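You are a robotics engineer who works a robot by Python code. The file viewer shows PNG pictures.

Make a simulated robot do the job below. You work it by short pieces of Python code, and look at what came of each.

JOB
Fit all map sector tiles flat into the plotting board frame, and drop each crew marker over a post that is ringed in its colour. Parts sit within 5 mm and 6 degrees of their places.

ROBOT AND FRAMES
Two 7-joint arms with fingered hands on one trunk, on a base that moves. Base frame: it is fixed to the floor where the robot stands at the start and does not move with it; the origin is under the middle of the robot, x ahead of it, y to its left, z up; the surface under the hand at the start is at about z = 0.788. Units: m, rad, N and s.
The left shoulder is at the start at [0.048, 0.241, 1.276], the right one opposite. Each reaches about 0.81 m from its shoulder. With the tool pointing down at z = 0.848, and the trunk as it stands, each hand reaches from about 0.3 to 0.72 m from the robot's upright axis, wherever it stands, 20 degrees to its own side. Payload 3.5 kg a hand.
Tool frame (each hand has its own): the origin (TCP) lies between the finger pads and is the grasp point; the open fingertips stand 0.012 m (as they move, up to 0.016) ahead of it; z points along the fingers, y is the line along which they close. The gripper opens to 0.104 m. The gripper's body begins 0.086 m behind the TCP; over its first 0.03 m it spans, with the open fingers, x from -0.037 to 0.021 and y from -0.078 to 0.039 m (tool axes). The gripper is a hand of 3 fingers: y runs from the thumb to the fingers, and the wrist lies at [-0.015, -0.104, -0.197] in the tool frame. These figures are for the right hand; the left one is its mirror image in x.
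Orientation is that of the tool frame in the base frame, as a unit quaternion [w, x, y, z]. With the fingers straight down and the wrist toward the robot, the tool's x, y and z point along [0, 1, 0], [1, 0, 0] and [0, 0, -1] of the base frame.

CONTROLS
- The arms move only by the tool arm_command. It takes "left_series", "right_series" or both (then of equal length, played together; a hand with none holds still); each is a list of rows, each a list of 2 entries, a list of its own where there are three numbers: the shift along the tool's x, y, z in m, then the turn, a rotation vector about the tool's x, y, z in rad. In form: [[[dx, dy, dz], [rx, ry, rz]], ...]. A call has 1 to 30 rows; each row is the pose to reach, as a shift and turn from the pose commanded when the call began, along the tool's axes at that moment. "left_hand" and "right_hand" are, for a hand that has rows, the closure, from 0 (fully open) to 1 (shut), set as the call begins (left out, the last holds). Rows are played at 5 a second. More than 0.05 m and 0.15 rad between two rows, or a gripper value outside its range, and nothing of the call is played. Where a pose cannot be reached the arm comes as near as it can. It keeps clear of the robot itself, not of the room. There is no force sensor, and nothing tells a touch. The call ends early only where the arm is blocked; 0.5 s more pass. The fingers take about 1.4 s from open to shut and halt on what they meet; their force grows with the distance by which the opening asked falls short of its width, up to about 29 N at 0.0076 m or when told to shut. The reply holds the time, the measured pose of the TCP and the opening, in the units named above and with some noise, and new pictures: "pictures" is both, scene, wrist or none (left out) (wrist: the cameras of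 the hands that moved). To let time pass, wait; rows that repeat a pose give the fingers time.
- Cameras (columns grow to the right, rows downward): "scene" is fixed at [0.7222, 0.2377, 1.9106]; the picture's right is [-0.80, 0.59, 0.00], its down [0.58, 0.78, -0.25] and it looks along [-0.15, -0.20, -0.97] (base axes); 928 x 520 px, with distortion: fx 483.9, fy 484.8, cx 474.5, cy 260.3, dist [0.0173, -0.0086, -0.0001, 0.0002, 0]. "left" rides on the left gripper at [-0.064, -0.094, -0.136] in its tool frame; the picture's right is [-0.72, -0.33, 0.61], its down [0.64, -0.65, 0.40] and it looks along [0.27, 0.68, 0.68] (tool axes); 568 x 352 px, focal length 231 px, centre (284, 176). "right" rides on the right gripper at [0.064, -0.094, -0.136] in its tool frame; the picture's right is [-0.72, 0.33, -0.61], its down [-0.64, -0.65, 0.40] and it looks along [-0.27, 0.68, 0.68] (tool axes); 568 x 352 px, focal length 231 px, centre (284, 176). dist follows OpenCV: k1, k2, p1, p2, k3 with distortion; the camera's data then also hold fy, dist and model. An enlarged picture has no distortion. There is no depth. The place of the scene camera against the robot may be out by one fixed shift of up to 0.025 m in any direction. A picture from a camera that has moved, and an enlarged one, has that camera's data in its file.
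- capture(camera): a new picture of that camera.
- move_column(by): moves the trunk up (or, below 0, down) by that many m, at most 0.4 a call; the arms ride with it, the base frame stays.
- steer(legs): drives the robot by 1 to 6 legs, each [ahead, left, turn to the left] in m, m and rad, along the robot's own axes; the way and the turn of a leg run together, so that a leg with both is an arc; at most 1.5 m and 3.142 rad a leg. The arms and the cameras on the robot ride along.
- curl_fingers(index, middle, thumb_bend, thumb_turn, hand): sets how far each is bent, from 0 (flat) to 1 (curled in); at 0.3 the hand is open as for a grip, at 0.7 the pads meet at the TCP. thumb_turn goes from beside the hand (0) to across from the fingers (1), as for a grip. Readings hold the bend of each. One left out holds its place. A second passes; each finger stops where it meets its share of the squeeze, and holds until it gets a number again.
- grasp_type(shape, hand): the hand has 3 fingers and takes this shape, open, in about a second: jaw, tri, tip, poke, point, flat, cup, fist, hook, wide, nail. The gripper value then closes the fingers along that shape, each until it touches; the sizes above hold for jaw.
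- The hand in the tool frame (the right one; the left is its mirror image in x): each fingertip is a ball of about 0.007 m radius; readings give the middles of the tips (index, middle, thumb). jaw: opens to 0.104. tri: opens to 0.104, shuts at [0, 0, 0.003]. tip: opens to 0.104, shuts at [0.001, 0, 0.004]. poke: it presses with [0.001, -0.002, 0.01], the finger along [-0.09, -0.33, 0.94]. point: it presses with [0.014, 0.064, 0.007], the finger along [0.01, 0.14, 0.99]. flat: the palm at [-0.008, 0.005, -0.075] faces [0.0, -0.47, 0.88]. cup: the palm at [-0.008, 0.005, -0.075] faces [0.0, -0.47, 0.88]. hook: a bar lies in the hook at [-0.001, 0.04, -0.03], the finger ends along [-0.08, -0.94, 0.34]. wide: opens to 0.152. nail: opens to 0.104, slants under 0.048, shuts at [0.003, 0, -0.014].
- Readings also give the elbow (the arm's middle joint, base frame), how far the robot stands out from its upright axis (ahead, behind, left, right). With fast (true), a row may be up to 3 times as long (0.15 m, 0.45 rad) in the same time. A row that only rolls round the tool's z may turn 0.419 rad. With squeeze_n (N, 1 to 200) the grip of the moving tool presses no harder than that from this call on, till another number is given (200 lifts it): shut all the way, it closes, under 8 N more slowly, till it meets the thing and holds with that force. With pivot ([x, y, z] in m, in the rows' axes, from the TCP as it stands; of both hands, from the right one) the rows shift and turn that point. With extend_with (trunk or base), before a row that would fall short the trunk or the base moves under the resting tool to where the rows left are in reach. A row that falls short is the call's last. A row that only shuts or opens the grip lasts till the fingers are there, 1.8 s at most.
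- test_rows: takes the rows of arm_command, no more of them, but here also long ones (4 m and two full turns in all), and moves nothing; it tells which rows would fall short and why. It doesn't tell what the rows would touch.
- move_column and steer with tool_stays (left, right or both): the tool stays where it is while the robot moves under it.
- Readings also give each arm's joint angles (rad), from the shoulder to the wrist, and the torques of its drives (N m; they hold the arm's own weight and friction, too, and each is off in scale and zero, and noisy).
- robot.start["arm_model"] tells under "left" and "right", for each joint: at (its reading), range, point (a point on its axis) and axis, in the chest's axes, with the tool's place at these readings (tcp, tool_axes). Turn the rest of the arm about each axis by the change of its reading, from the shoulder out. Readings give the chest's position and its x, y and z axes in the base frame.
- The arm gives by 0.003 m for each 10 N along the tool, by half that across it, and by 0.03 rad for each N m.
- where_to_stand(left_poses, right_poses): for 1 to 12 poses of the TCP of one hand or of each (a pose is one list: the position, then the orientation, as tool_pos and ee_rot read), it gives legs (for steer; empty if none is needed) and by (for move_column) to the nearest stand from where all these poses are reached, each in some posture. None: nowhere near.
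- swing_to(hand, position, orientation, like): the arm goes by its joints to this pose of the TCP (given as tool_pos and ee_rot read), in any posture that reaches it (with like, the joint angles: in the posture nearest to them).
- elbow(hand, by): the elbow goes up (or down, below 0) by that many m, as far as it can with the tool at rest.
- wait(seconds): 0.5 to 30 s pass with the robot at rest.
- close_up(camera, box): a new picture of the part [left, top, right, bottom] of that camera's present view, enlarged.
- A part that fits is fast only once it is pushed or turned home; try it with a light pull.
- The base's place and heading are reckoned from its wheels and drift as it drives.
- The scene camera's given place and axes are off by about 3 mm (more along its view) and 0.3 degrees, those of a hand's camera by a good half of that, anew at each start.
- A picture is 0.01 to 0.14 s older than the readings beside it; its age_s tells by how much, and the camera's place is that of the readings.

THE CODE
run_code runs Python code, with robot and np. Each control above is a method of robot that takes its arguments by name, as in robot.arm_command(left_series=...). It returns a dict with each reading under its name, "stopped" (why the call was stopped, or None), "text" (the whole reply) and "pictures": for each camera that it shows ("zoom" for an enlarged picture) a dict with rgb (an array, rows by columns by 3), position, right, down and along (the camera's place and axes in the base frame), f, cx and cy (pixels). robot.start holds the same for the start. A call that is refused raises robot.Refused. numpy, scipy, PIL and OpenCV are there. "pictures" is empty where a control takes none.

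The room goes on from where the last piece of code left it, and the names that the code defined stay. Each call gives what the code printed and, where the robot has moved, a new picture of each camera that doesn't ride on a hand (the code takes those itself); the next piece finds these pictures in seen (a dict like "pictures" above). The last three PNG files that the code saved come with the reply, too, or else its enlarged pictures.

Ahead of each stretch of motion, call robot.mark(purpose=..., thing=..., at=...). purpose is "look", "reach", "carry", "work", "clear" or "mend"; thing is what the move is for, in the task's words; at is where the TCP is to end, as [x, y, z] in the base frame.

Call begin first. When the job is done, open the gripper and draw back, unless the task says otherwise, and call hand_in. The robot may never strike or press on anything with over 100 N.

Request:
begin()

```text
The code runs in /workdir/runs/start0.
time_s: 0.0
left_tool_pos: [0.3822, 0.2795, 1.0462]
left_ee_rot: [0.0, 0.708, 0.707, 0.0]
left_finger_gap: 0.1038
left_shape: jaw
left_bend: [0.3, 0.3, 0.3, 0.97]
left_fingertips: [[-0.006, 0.0578, 0.0027], [0.0107, 0.0583, 0.0043], [0.0003, -0.0589, 0.0022]]
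left_joint angles: [0.286, 0.656, -0.03, 2.501, 0.606, -1.89, 0.559]
left_joint torques: [5.74, 4.84, 3.19, 2.1, -0.28, 0.56, 0.07]
left_elbow: [0.1265, 0.4249, 1.0471]
right_tool_pos: [0.5433, -0.0832, 1.0209]
right_ee_rot: [0.0, 0.707, 0.707, 0.001]
right_finger_gap: 0.1036
right_shape: jaw
right_bend: [0.3, 0.3, 0.3, 0.97]
right_fingertips: [[0.0055, 0.0581, 0.0031], [-0.0105, 0.059, 0.0044], [-0.0001, -0.0592, 0.0017]]
right_joint angles: [0.873, 0.195, -0.712, 1.73, 0.248, -1.712, 0.735]
right_joint torques: [12.06, -1.55, 3.47, 4.67, -0.35, 0.59, -0.12]
right_elbow: [0.2763, -0.2809, 1.0787]
trunk travel left (down, up): [-0.371, 0.383]
robot x, y, heading: [-0.0015, -0.0015, 0.003]
stands out: [0.62, 0.24, 0.497, 0.347]
chest position: [0.0277, -0.001, 1.2766]
chest axes: [[0.997, 0.0, -0.0775], [0.0, 1.0, 0.0], [0.0775, 0.0, 0.997]]
at 0 s; pictures: scene
```

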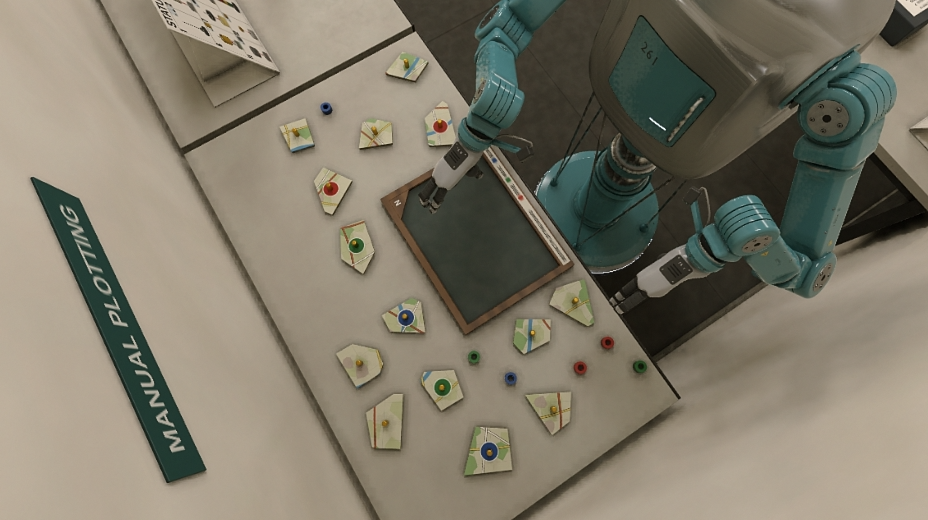

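```python
import numpy as np, cv2
from PIL import Image
print(robot.start.keys())
p=robot.start['pictures']['scene']
print({k:(v if k!='rgb' else v.shape) for k,v in p.items()})
print(robot.start['arm_model'])
r=robot.close_up(camera='scene',box=[260,30,700,500])
z=r['pictures']['zoom']
print({k:(v if k!='rgb' else v.shape) for k,v in z.items()})
Image.fromarray(z['rgb']).save('z0.png')
```

```text
dict_keys(['stopped', 'text', 'time_s', 'left_tool_pos', 'left_ee_rot', 'left_finger_gap', 'left_shape', 'left_bend', 'left_fingertips', 'left_joint angles', 'left_joint torques', 'left_elbow', 'right_tool_pos', 'right_ee_rot', 'right_finger_gap', 'right_shape', 'right_bend', 'right_fingertips', 'right_joint angles', 'right_joint torques', 'right_elbow', 'trunk travel left (down, up)', 'robot x, y, heading', 'stands out', 'chest position', 'chest axes', 'pictures', 'arm_model'])
{'position': array([0.7222, 0.2377, 1.9106]), 'right': array([-0.8041,  0.5945,  0.    ]), 'down': array([ 0.5754,  0.7781, -0.252 ]), 'along': array([-0.1498, -0.2026, -0.9677]), 'f': 483.9, 'cx': 474.5, 'cy': 260.3, 'fy': 484.8, 'dist': array([ 0.0173, -0.0086, -0.0001,  0.0002,  0.    ]), 'model': 'radial', 'age_s': 0.057, 'rgb': (520, 928, 3)}
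{'left': {'at': [0.28711, 0.65624, -0.02967, 2.50141, 0.60511, -1.89002, 0.55868], 'range': [[-1.15192, 2.96706], [-0.40143, 2.56563], [-2.56563, 2.56563], [0.03491, 2.51327], [-2.86234, 2.86234], [-2.00713, 2.00713], [-3.00197, 3.00197]], 'point': [[0.02, 0.1735, 0.0], [0.02, 0.2405, 0.0], [0.0403, 0.2957, -0.0688], [0.1153, 0.4239, -0.2215], [0.1767, 0.3889, -0.16], [0.2516, 0.2936, -0.0146], [0.288, 0.2937, -0.0558]], 'axis': [[0.0, -1.0, 0.0], [0.9591, 0.0, 0.2831], [-0.2243, -0.6101, 0.7599], [0.1442, -0.792, -0.5933], [-0.3957, 0.5034, -0.7681], [-0.3973, -0.8479, -0.351], [-0.662, -0.0001, 0.7495]], 'slides': [False, False, False, False, False, False, False], 'tcp': [0.371, 0.2786, -0.2032], 'tool_axes': [[0.0, 1.0, 0.0], [0.997, 0.0, 0.0776], [0.0776, 0.0, -0.997]]}, 'right': {'at': [0.87249, 0.19548, -0.71279, 1.73049, 0.24766, -1.71252, 0.73478], 'range': [[-1.15192, 2.96706], [-0.40143, 2.56563], [-2.56563, 2.56563], [0.03491, 2.51327], [-2.86234, 2.86234], [-2.00713, 2.00713], [-3.00197, 3.00197]], 'point': [[0.02, -0.1735, 0.0], [0.02, -0.2405, 0.0], [0.088, -0.2581, -0.0571], [0.2634, -0.2807, -0.1759], [0.328, -0.2241, -0.1388], [0.4145, -0.0983, -0.0268], [0.4509, -0.0983, -0.0681]], 'axis': [[0.0, -1.0, 0.0], [-0.643, 0.0, -0.7659], [0.7513, -0.1943, -0.6307], [0.3079, -0.7421, 0.5954], [0.4569, 0.6643, 0.5916], [0.503, -0.7415, 0.444], [0.6617, 0.0, -0.7497]], 'slides': [False, False, False, False, False, False, False], 'tcp': [0.5339, -0.0833, -0.2154], 'tool_axes': [[-0.0005, 1.0, -0.0005], [0.997, 0.0005, 0.0773], [0.0773, -0.0005, -0.997]]}}
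{'position': array([0.7222, 0.2377, 1.9106]), 'right': array([-0.8041,  0.5945,  0.    ]), 'down': array([ 0.5754,  0.7781, -0.252 ]), 'along': array([-0.1498, -0.2026, -0.9677]), 'f': 536.6, 'cx': 457.9, 'cy': 253.9, 'age_s': 0.057, 'rgb': (518, 928, 3)}
at 0 s; pictures: z0.png
```

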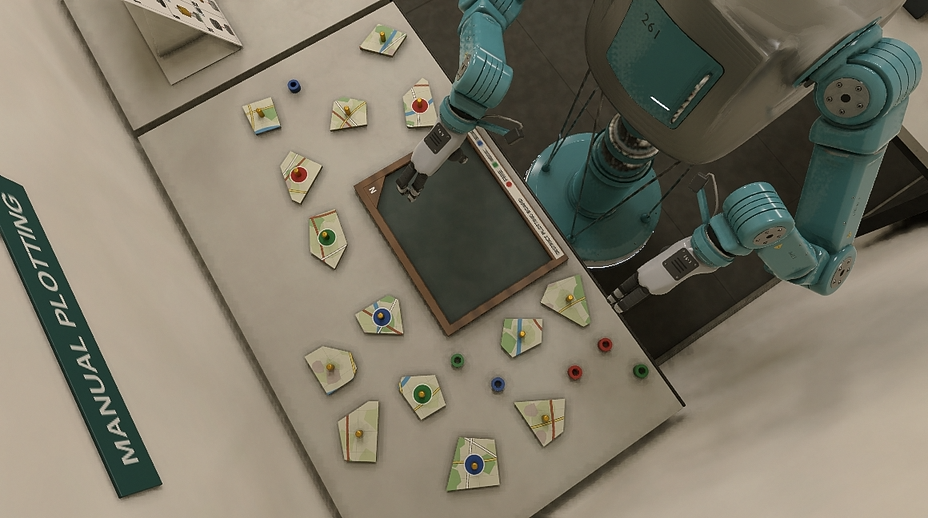

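```python
import pickle
def zoom(box,cam='scene'):
    return robot.close_up(camera=cam,box=[float(b) for b in box])['pictures']['zoom']
def proj(p,P):
    P=np.asarray(P,float); d=P-np.asarray(p['position'])
    x=d@np.asarray(p['right']);y=d@np.asarray(p['down']);z=d@np.asarray(p['along'])
    x=x/z;y=y/z
    if 'dist' in p and p['dist'] is not None:
        k1,k2,p1,p2,k3=p['dist'];r2=x*x+y*y
        f=1+k1*r2+k2*r2*r2+k3*r2**3
        x,y=x*f+2*p1*x*y+p2*(r2+2*x*x), y*f+p1*(r2+2*y*y)+2*p2*x*y
    return np.stack([p['f']*x+p['cx'],p.get('fy',p['f'])*y+p['cy']],-1)
def ray(p,uv):
    uv=np.asarray(uv,float)
    x=(uv[...,0]-p['cx'])/p['f'];y=(uv[...,1]-p['cy'])/p.get('fy',p['f'])
    if 'dist' in p and p['dist'] is not None:
        k1,k2,p1,p2,k3=p['dist'];x0,y0=x.copy(),y.copy()
        for _ in range(8):
            r2=x*x+y*y;f=1+k1*r2+k2*r2*r2+k3*r2**3
            x,y=(x0-2*p1*x*y-p2*(r2+2*x*x))/f,(y0-p1*(r2+2*y*y)-2*p2*x*y)/f
    return x[...,None]*np.asarray(p['right'])+y[...,None]*np.asarray(p['down'])+np.asarray(p['along'])
def unproj(p,uv,z):
    d=ray(p,uv);o=np.asarray(p['position'])
    t=(z-o[2])/d[...,2]
    return o+d*t[...,None]
def grid(x0,x1,y0,y1,step=130,stepy=70):
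    out=[]
    for y in np.arange(y0,y1,stepy):
        for x in np.arange(x0,x1,step):
            out.append(zoom([x,y,x+154.7,y+86.7]))
    return out
Z0=grid(255,660,35,480)
print(len(Z0),[ (z['f'],z['cx'],z['cy'],z['rgb'].shape) for z in Z0[:4]])
def ortho(pics,xr,yr,z,res=0.0005):
    # image: columns -> -y (right of robot), rows -> -x (robot at bottom)
    xs=np.arange(xr[1],xr[0],-res);ys=np.arange(yr[1],yr[0],-res)
    X,Y=np.meshgrid(xs,ys,indexing='ij')
    P=np.stack([X,Y,np.full_like(X,z)],-1)
    acc=np.zeros(X.shape+(3,));W=np.zeros(X.shape)
    for p in pics:
        uv=proj(p,P);h,w=p['rgb'].shape[:2]
        wt=np.clip(np.minimum(np.minimum(uv[...,0],w-1-uv[...,0]),np.minimum(uv[...,1],h-1-uv[...,1])),0,60)
        wt*=((P-p['position'])@p['along']>0)
        if wt.max()<=0: continue
        im=cv2.remap(p['rgb'],uv[...,0].astype(np.float32),uv[...,1].astype(np.float32),cv2.INTER_LINEAR)
        acc+=im*wt[...,None];W+=wt
    return (acc/np.maximum(W,1e-6)[...,None]).astype(np.uint8)
O=ortho(Z0,(0.2,0.95),(-0.6,0.6),0.795,0.0007)
Image.fromarray(O).save('ortho.png')
Image.fromarray(Z0[5]['rgb']).save('z5.png')
```

```text
Traceback (most recent call last):
  File "code2", line 33, in <module>
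    Z0=grid(255,660,35,480)
  File "code2", line 31, in grid
    out.append(zoom([x,y,x+154.7,y+86.7]))
               ~~~~^^^^^^^^^^^^^^^^^^^^^^
  File "code2", line 4, in zoom
    return robot.close_up(camera=cam,box=[float(b) for b in box])['pictures']['zoom']
           ~~~~~~~~~~~~~~^^^^^^^^^^^^^^^^^^^^^^^^^^^^^^^^^^^^^^^^
Refused: 541.7 is not a number from 0 to 520
at 0 s; pictures: 024_zoom.png, 025_zoom.png, 026_zoom.png
```

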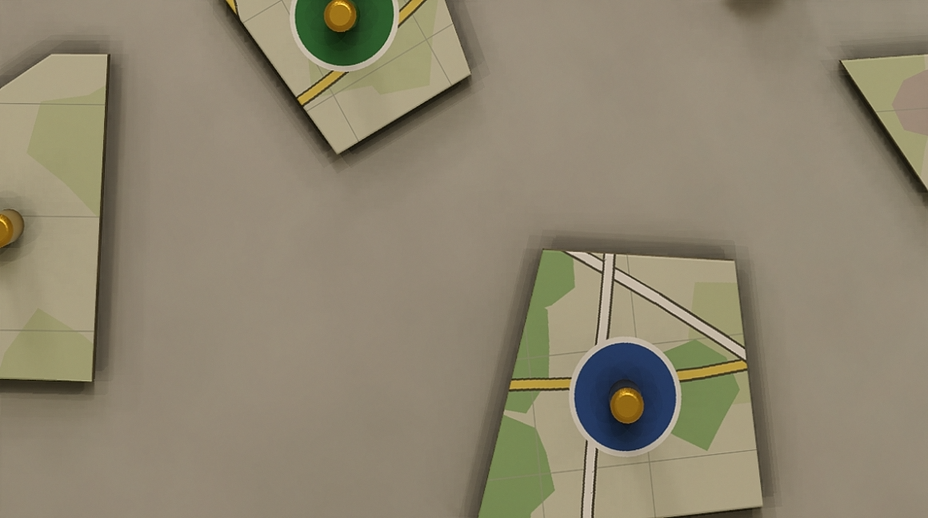

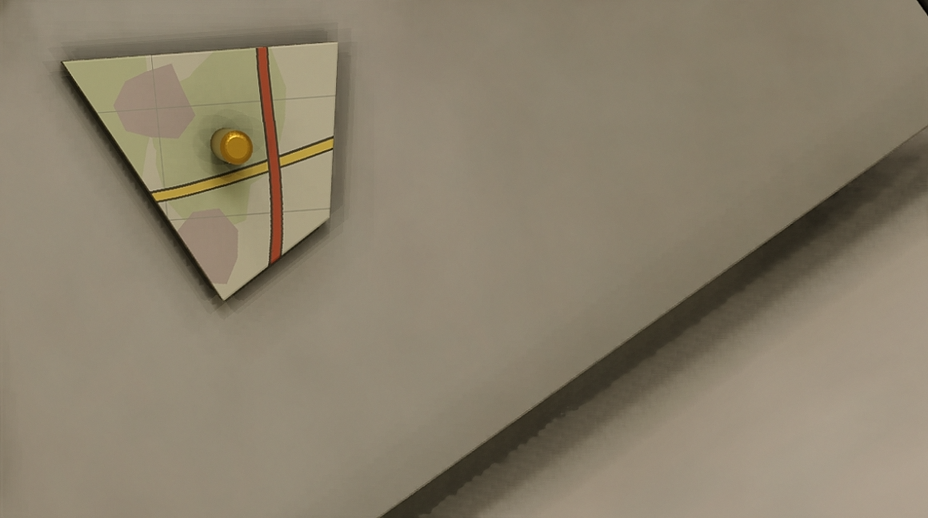

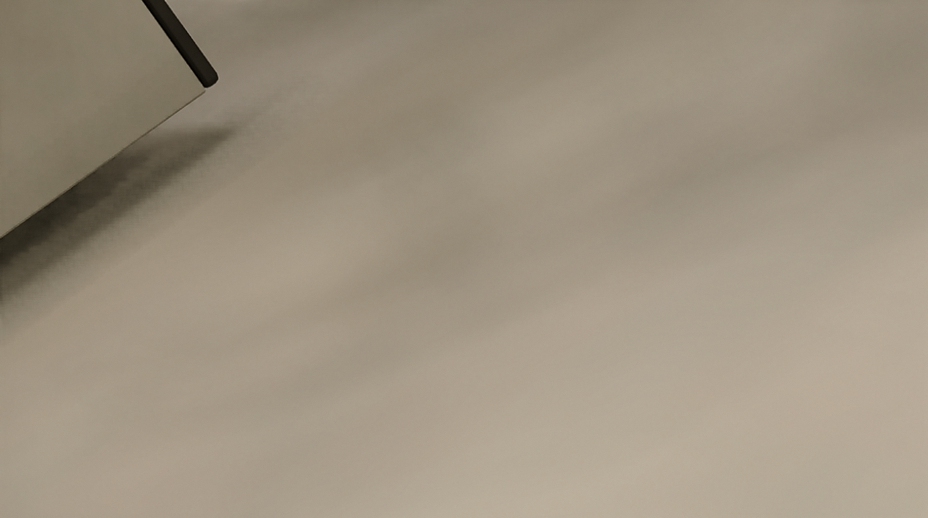

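```python
def grid(x0,x1,y0,y1,step=130,stepy=70):
    out=[]
    for y in np.arange(y0,y1,stepy):
        y=min(y,520-86.8)
        for x in np.arange(x0,x1,step):
            out.append(zoom([x,y,x+154.7,y+86.7]))
    return out
Z0=grid(255,640,35,480)
print(len(Z0),[ (z['f'],z['cx'],z['cy'],z['rgb'].shape) for z in Z0[:4]], Z0[0].keys(), Z0[0]['along'])
def ortho(pics,xr,yr,z,res=0.0005):
    # image: columns -> -y (right of robot), rows -> -x (robot at bottom)
    xs=xr[1]-np.arange(int(round((xr[1]-xr[0])/res)))*res;ys=yr[1]-np.arange(int(round((yr[1]-yr[0])/res)))*res
    X,Y=np.meshgrid(xs,ys,indexing='ij')
    P=np.stack([X,Y,np.full_like(X,z)],-1)
    acc=np.zeros(X.shape+(3,));W=np.zeros(X.shape)
    for p in pics:
        h,w=p['rgb'].shape[:2]
        c=proj(p,P[::max(1,len(xs)//20),::max(1,len(ys)//20)])
        if c[...,0].max()<-100 or c[...,1].max()<-100 or c[...,0].min()>w+100 or c[...,1].min()>h+100: continue
        uv=proj(p,P)
        wt=np.clip(np.minimum(np.minimum(uv[...,0],w-1-uv[...,0]),np.minimum(uv[...,1],h-1-uv[...,1])),0,60)
        wt*=((P-p['position'])@p['along']>0)
        if wt.max()<=0: continue
        im=cv2.remap(p['rgb'],uv[...,0].astype(np.float32),uv[...,1].astype(np.float32),cv2.INTER_LINEAR)
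        acc+=im*wt[...,None];W+=wt
    return (acc/np.maximum(W,1e-6)[...,None]).astype(np.uint8)
O=ortho(Z0,(0.2,0.95),(-0.6,0.6),0.795,0.0007)
Image.fromarray(O).save('ortho.png')
```

```text
21 [(2906.0, 1314.4, 1345.5, (518, 928, 3)), (2908.2, 536.9, 1347.5, (518, 928, 3)), (2908.8, -241.5, 1346.8, (518, 928, 3)), (2900.6, 1313.5, 927.4, (518, 928, 3))] dict_keys(['position', 'right', 'down', 'along', 'f', 'cx', 'cy', 'age_s', 'rgb']) [-0.1498 -0.2026 -0.9677]
at 0 s; pictures: ortho.png
```

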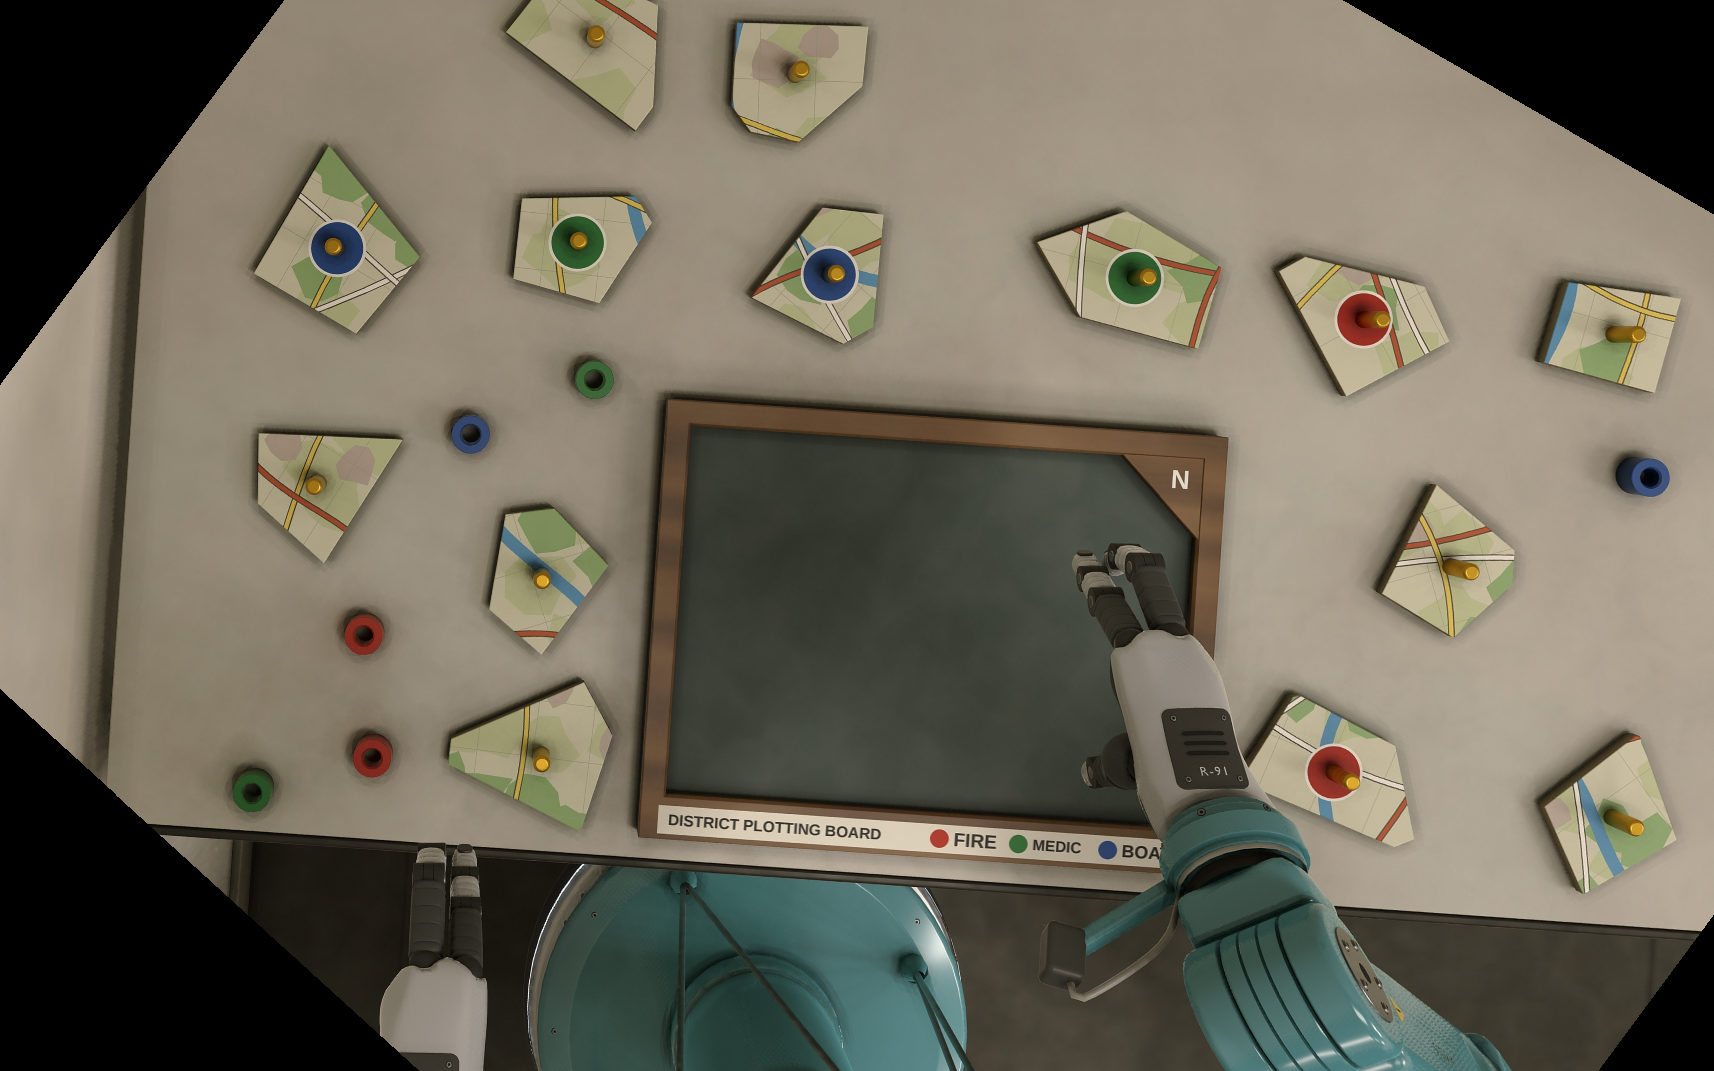

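```python
L0=robot.capture(camera='left')['pictures']['left'];R0=robot.capture(camera='right')['pictures']['right']
for p in (L0,R0): print({k:(v if k!='rgb' else v.shape) for k,v in p.items()})
Image.fromarray(L0['rgb']).resize((1136,704),Image.LANCZOS).save('l.png');Image.fromarray(R0['rgb']).resize((1136,704),Image.LANCZOS).save('r.png')
```

```text
{'position': array([0.2864, 0.214 , 1.1804]), 'right': array([-0.3242, -0.7195, -0.6141]), 'down': array([-0.6531,  0.6399, -0.4049]), 'along': array([ 0.6843,  0.2698, -0.6774]), 'f': 231.3, 'cx': 284.0, 'cy': 176.0, 'age_s': 0.042, 'rgb': (352, 568, 3)}
{'position': array([ 0.4508, -0.0206,  1.1561]), 'right': array([ 0.3279, -0.7183,  0.6137]), 'down': array([-0.6524, -0.642 , -0.4027]), 'along': array([ 0.6833, -0.2683, -0.6791]), 'f': 231.3, 'cx': 284.0, 'cy': 176.0, 'age_s': 0.053, 'rgb': (352, 568, 3)}
at 0 s; pictures: l.png, r.png
```

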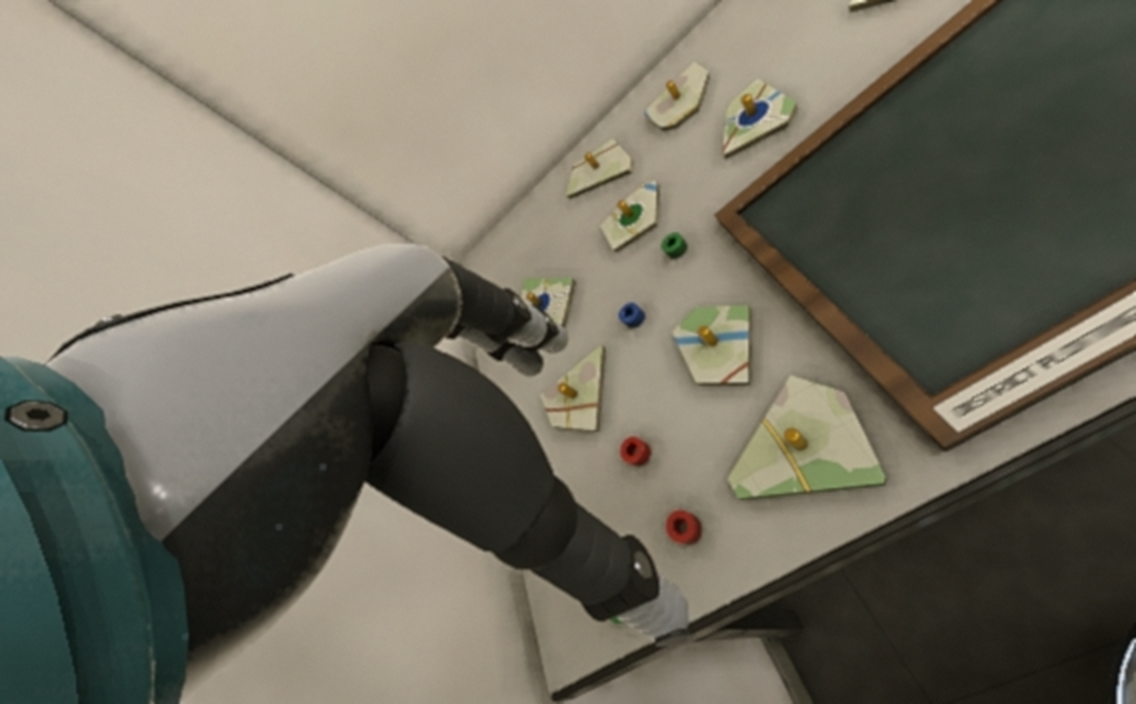

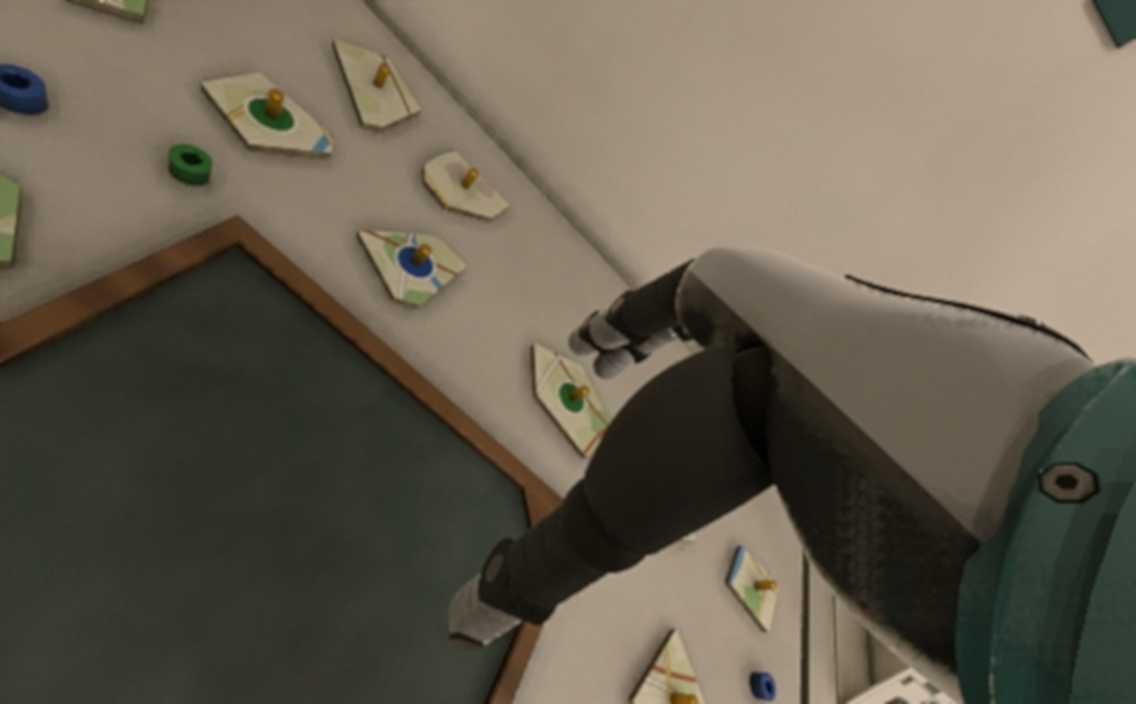

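```python
def hgrid(cam,x0=0,x1=568,y0=0,y1=352,w=142,h=88,ov=0.85):
    out=[]
    for y in np.linspace(y0,y1-h,int(np.ceil((y1-y0-h)/(h*ov)))+1):
        for x in np.linspace(x0,x1-w,int(np.ceil((x1-x0-w)/(w*ov)))+1):
            out.append(zoom([x,y,x+w,y+h],cam))
    return out
ZL0=hgrid('left',240,568,0,352);ZR0=hgrid('right',0,420,0,352)
print(len(ZL0),len(ZR0),ZL0[0]['rgb'].shape,ZL0[0]['f'])
OL=ortho(ZL0,(0.3,1.05),(-0.6,0.6),0.795,0.0007);OR=ortho(ZR0,(0.3,1.05),(-0.6,0.6),0.795,0.0007)
O=ortho(Z0,(0.3,1.05),(-0.6,0.6),0.795,0.0007)
Image.fromarray(OL).save('ol.png');Image.fromarray(OR).save('or.png');Image.fromarray(O).save('os.png')
```

```text
15 20 (352, 568, 3) 925.2
at 0 s; pictures: ol.png, or.png, os.png
```

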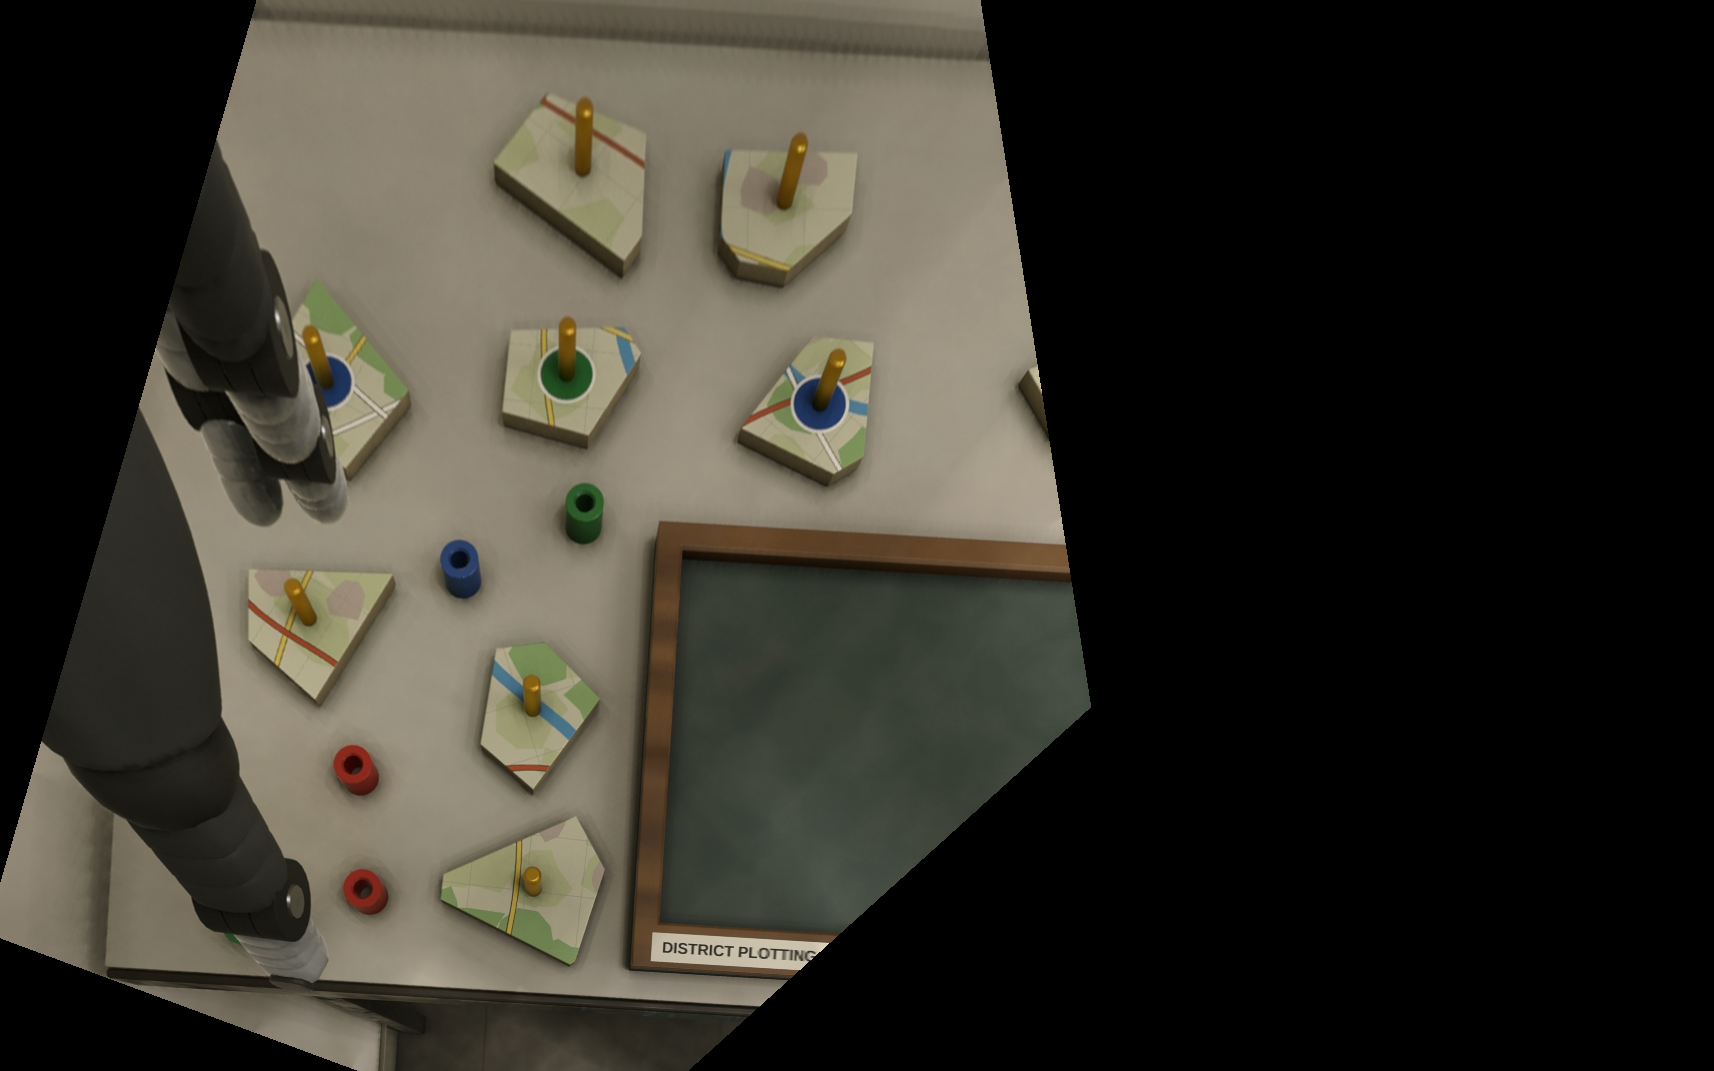

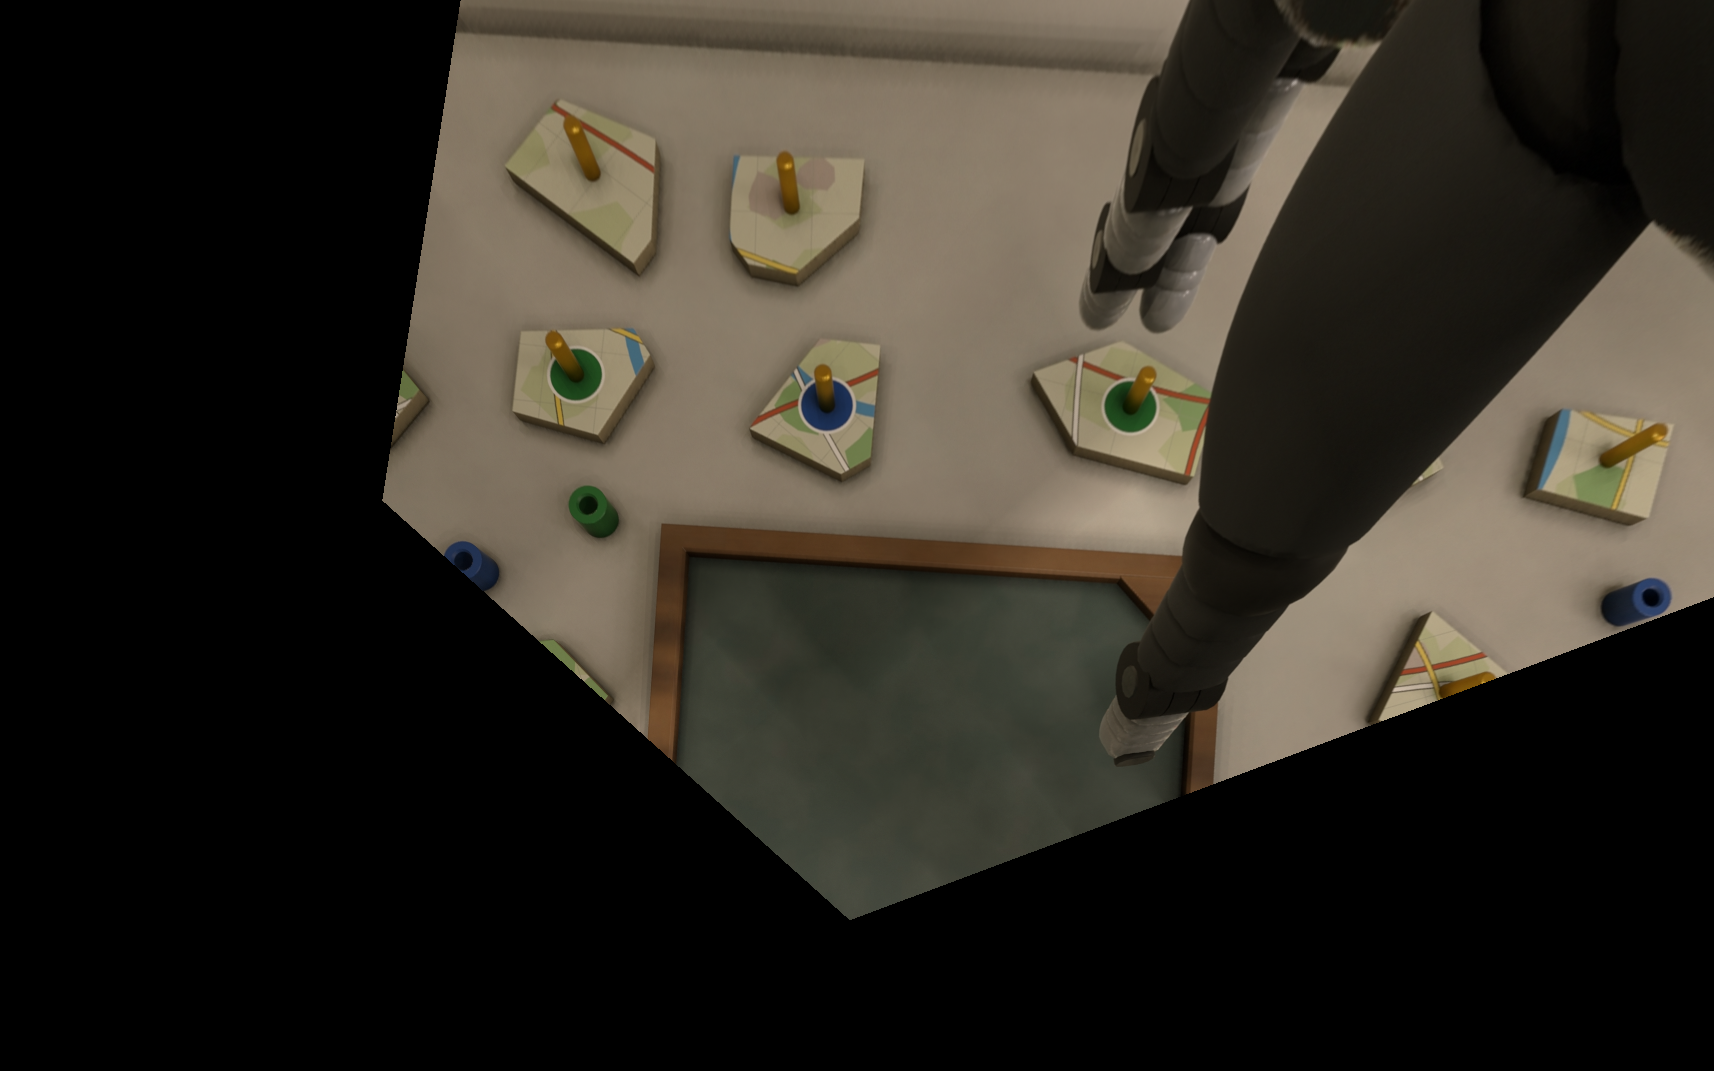

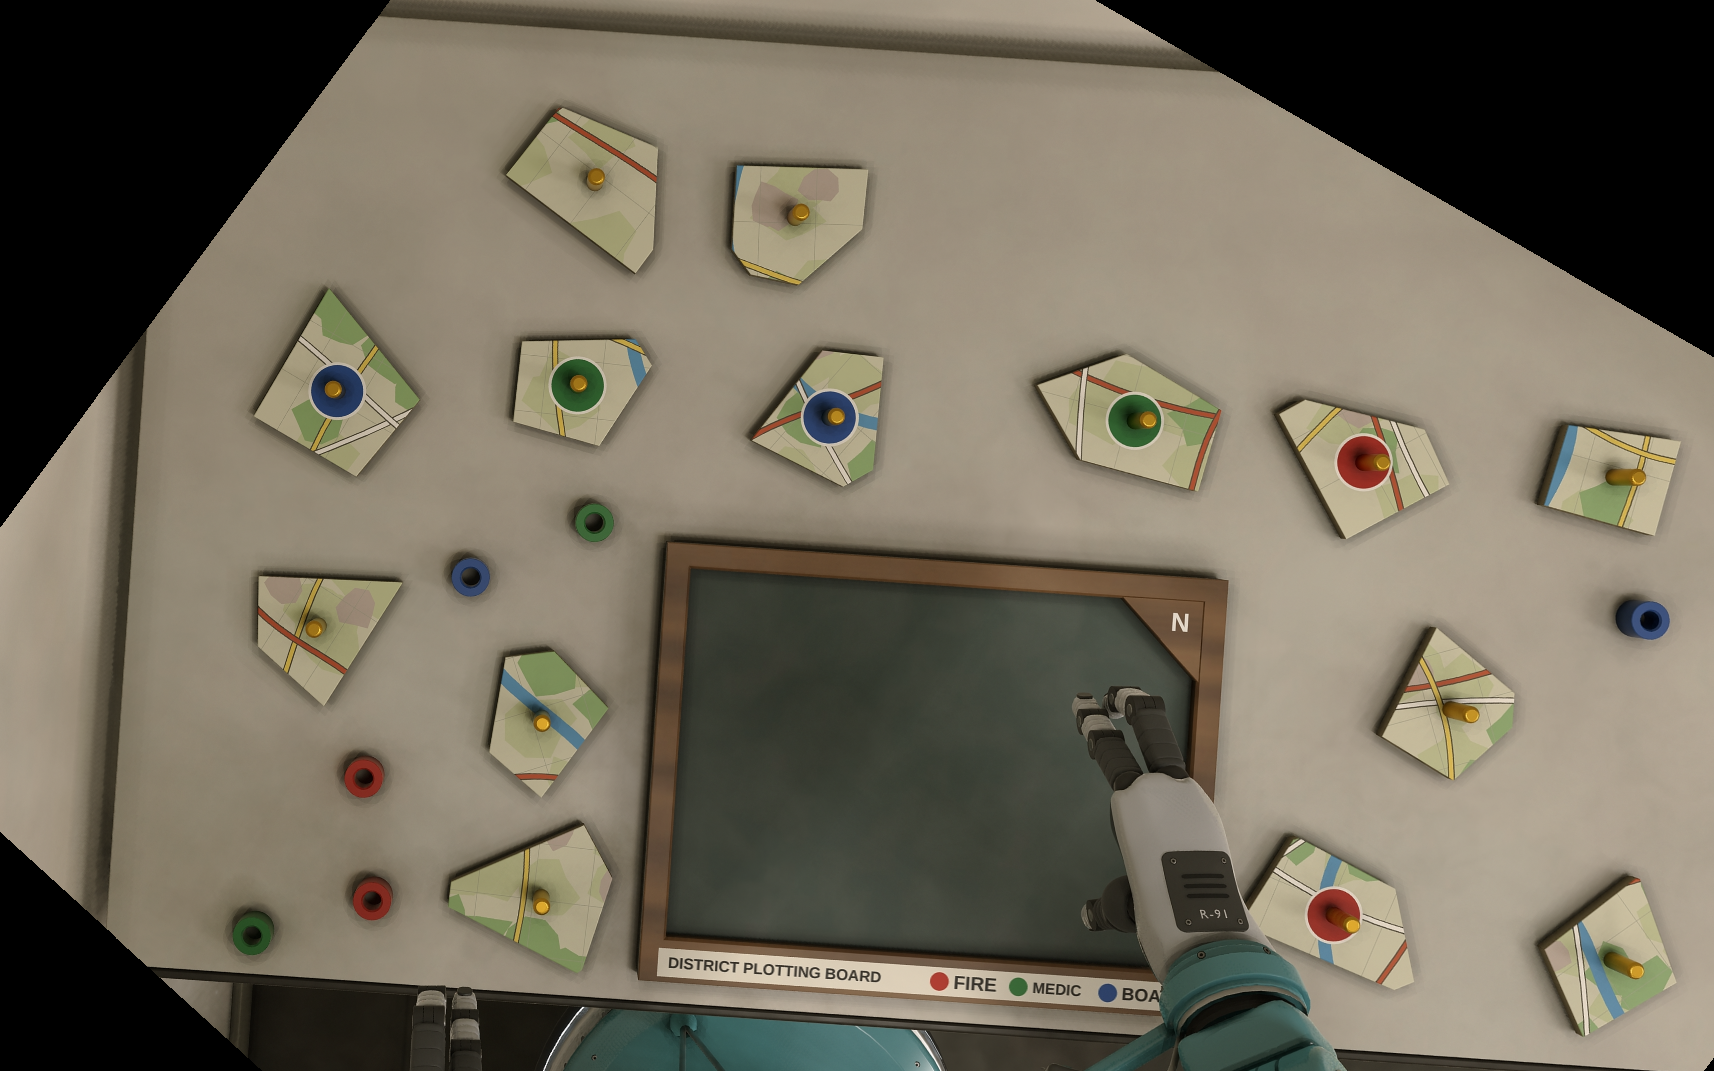

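```python
def px2w(c,r): return np.array([1.05-r*0.0007,0.6-c*0.0007])
rough={
0:[(562,108),(658,147),(653,250),(636,273),(506,175)],
1:[(737,166),(868,169),(862,230),(799,284),(751,274),(733,250)],
2:[(329,289),(420,399),(357,476),(254,414)],
3:[(522,341),(636,339),(652,364),(599,446),(514,421)],
4:[(823,351),(884,357),(873,470),(846,486),(752,438)],
5:[(1126,354),(1221,411),(1197,491),(1080,459),(1038,385)],
6:[(1304,400),(1425,429),(1449,484),(1346,538),(1279,412)],
7:[(1568,425),(1681,441),(1654,535),(1544,505)],
8:[(259,576),(402,582),(324,705),(258,646)],
9:[(505,657),(553,651),(608,708),(541,797),(490,749)],
10:[(583,825),(612,878),(581,972),(449,902),(451,881)],
11:[(1436,628),(1514,693),(1514,722),(1453,779),(1382,735)],
12:[(1294,838),(1395,888),(1414,983),(1395,990),(1240,922)],
13:[(1630,878),(1640,880),(1676,982),(1584,1036),(1545,946)]}
rough={k:np.array([px2w(*p) for p in v]) for k,v in rough.items()}
def zoom_at(P,cam='scene',base=None,w=154.7,h=86.7):
    base=base or robot.start['pictures']['scene']
    u,v=proj(base,P);H,Wd=base['rgb'].shape[:2]
    x=min(max(u-w/2,0),Wd-w);y=min(max(v-h/2,0),H-h)
    return zoom([x,y,x+w,y+h],cam)
TZ={k:[zoom_at([*v.mean(0),0.795]) for _ in range(2)] for k,v in rough.items()}
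def crop(pics,c,z,half=0.075,res=0.0002):
    return ortho(pics,(c[0]-half,c[0]+half),(c[1]-half,c[1]+half),z,res)
def sheet(ims,nc):
    h,w=ims[0].shape[:2];nr=-(-len(ims)//nc)
    S=np.zeros((nr*h,nc*w,3),np.uint8)
    for i,im in enumerate(ims): S[i//nc*h:i//nc*h+h,i%nc*w:i%nc*w+w]=im
    return S
ims=[]
for k,v in rough.items():
    im=crop(TZ[k],v.mean(0),0.795,0.075,0.00025).copy()
    cv2.putText(im,str(k),(10,40),0,1.3,(255,255,255),2);ims.append(im)
Image.fromarray(sheet(ims[:6],3)).save('a.png');Image.fromarray(sheet(ims[6:12],3)).save('b.png');Image.fromarray(sheet(ims[12:],2)).save('c.png')
```

```text
at 0 s; pictures: a.png, b.png, c.png
```

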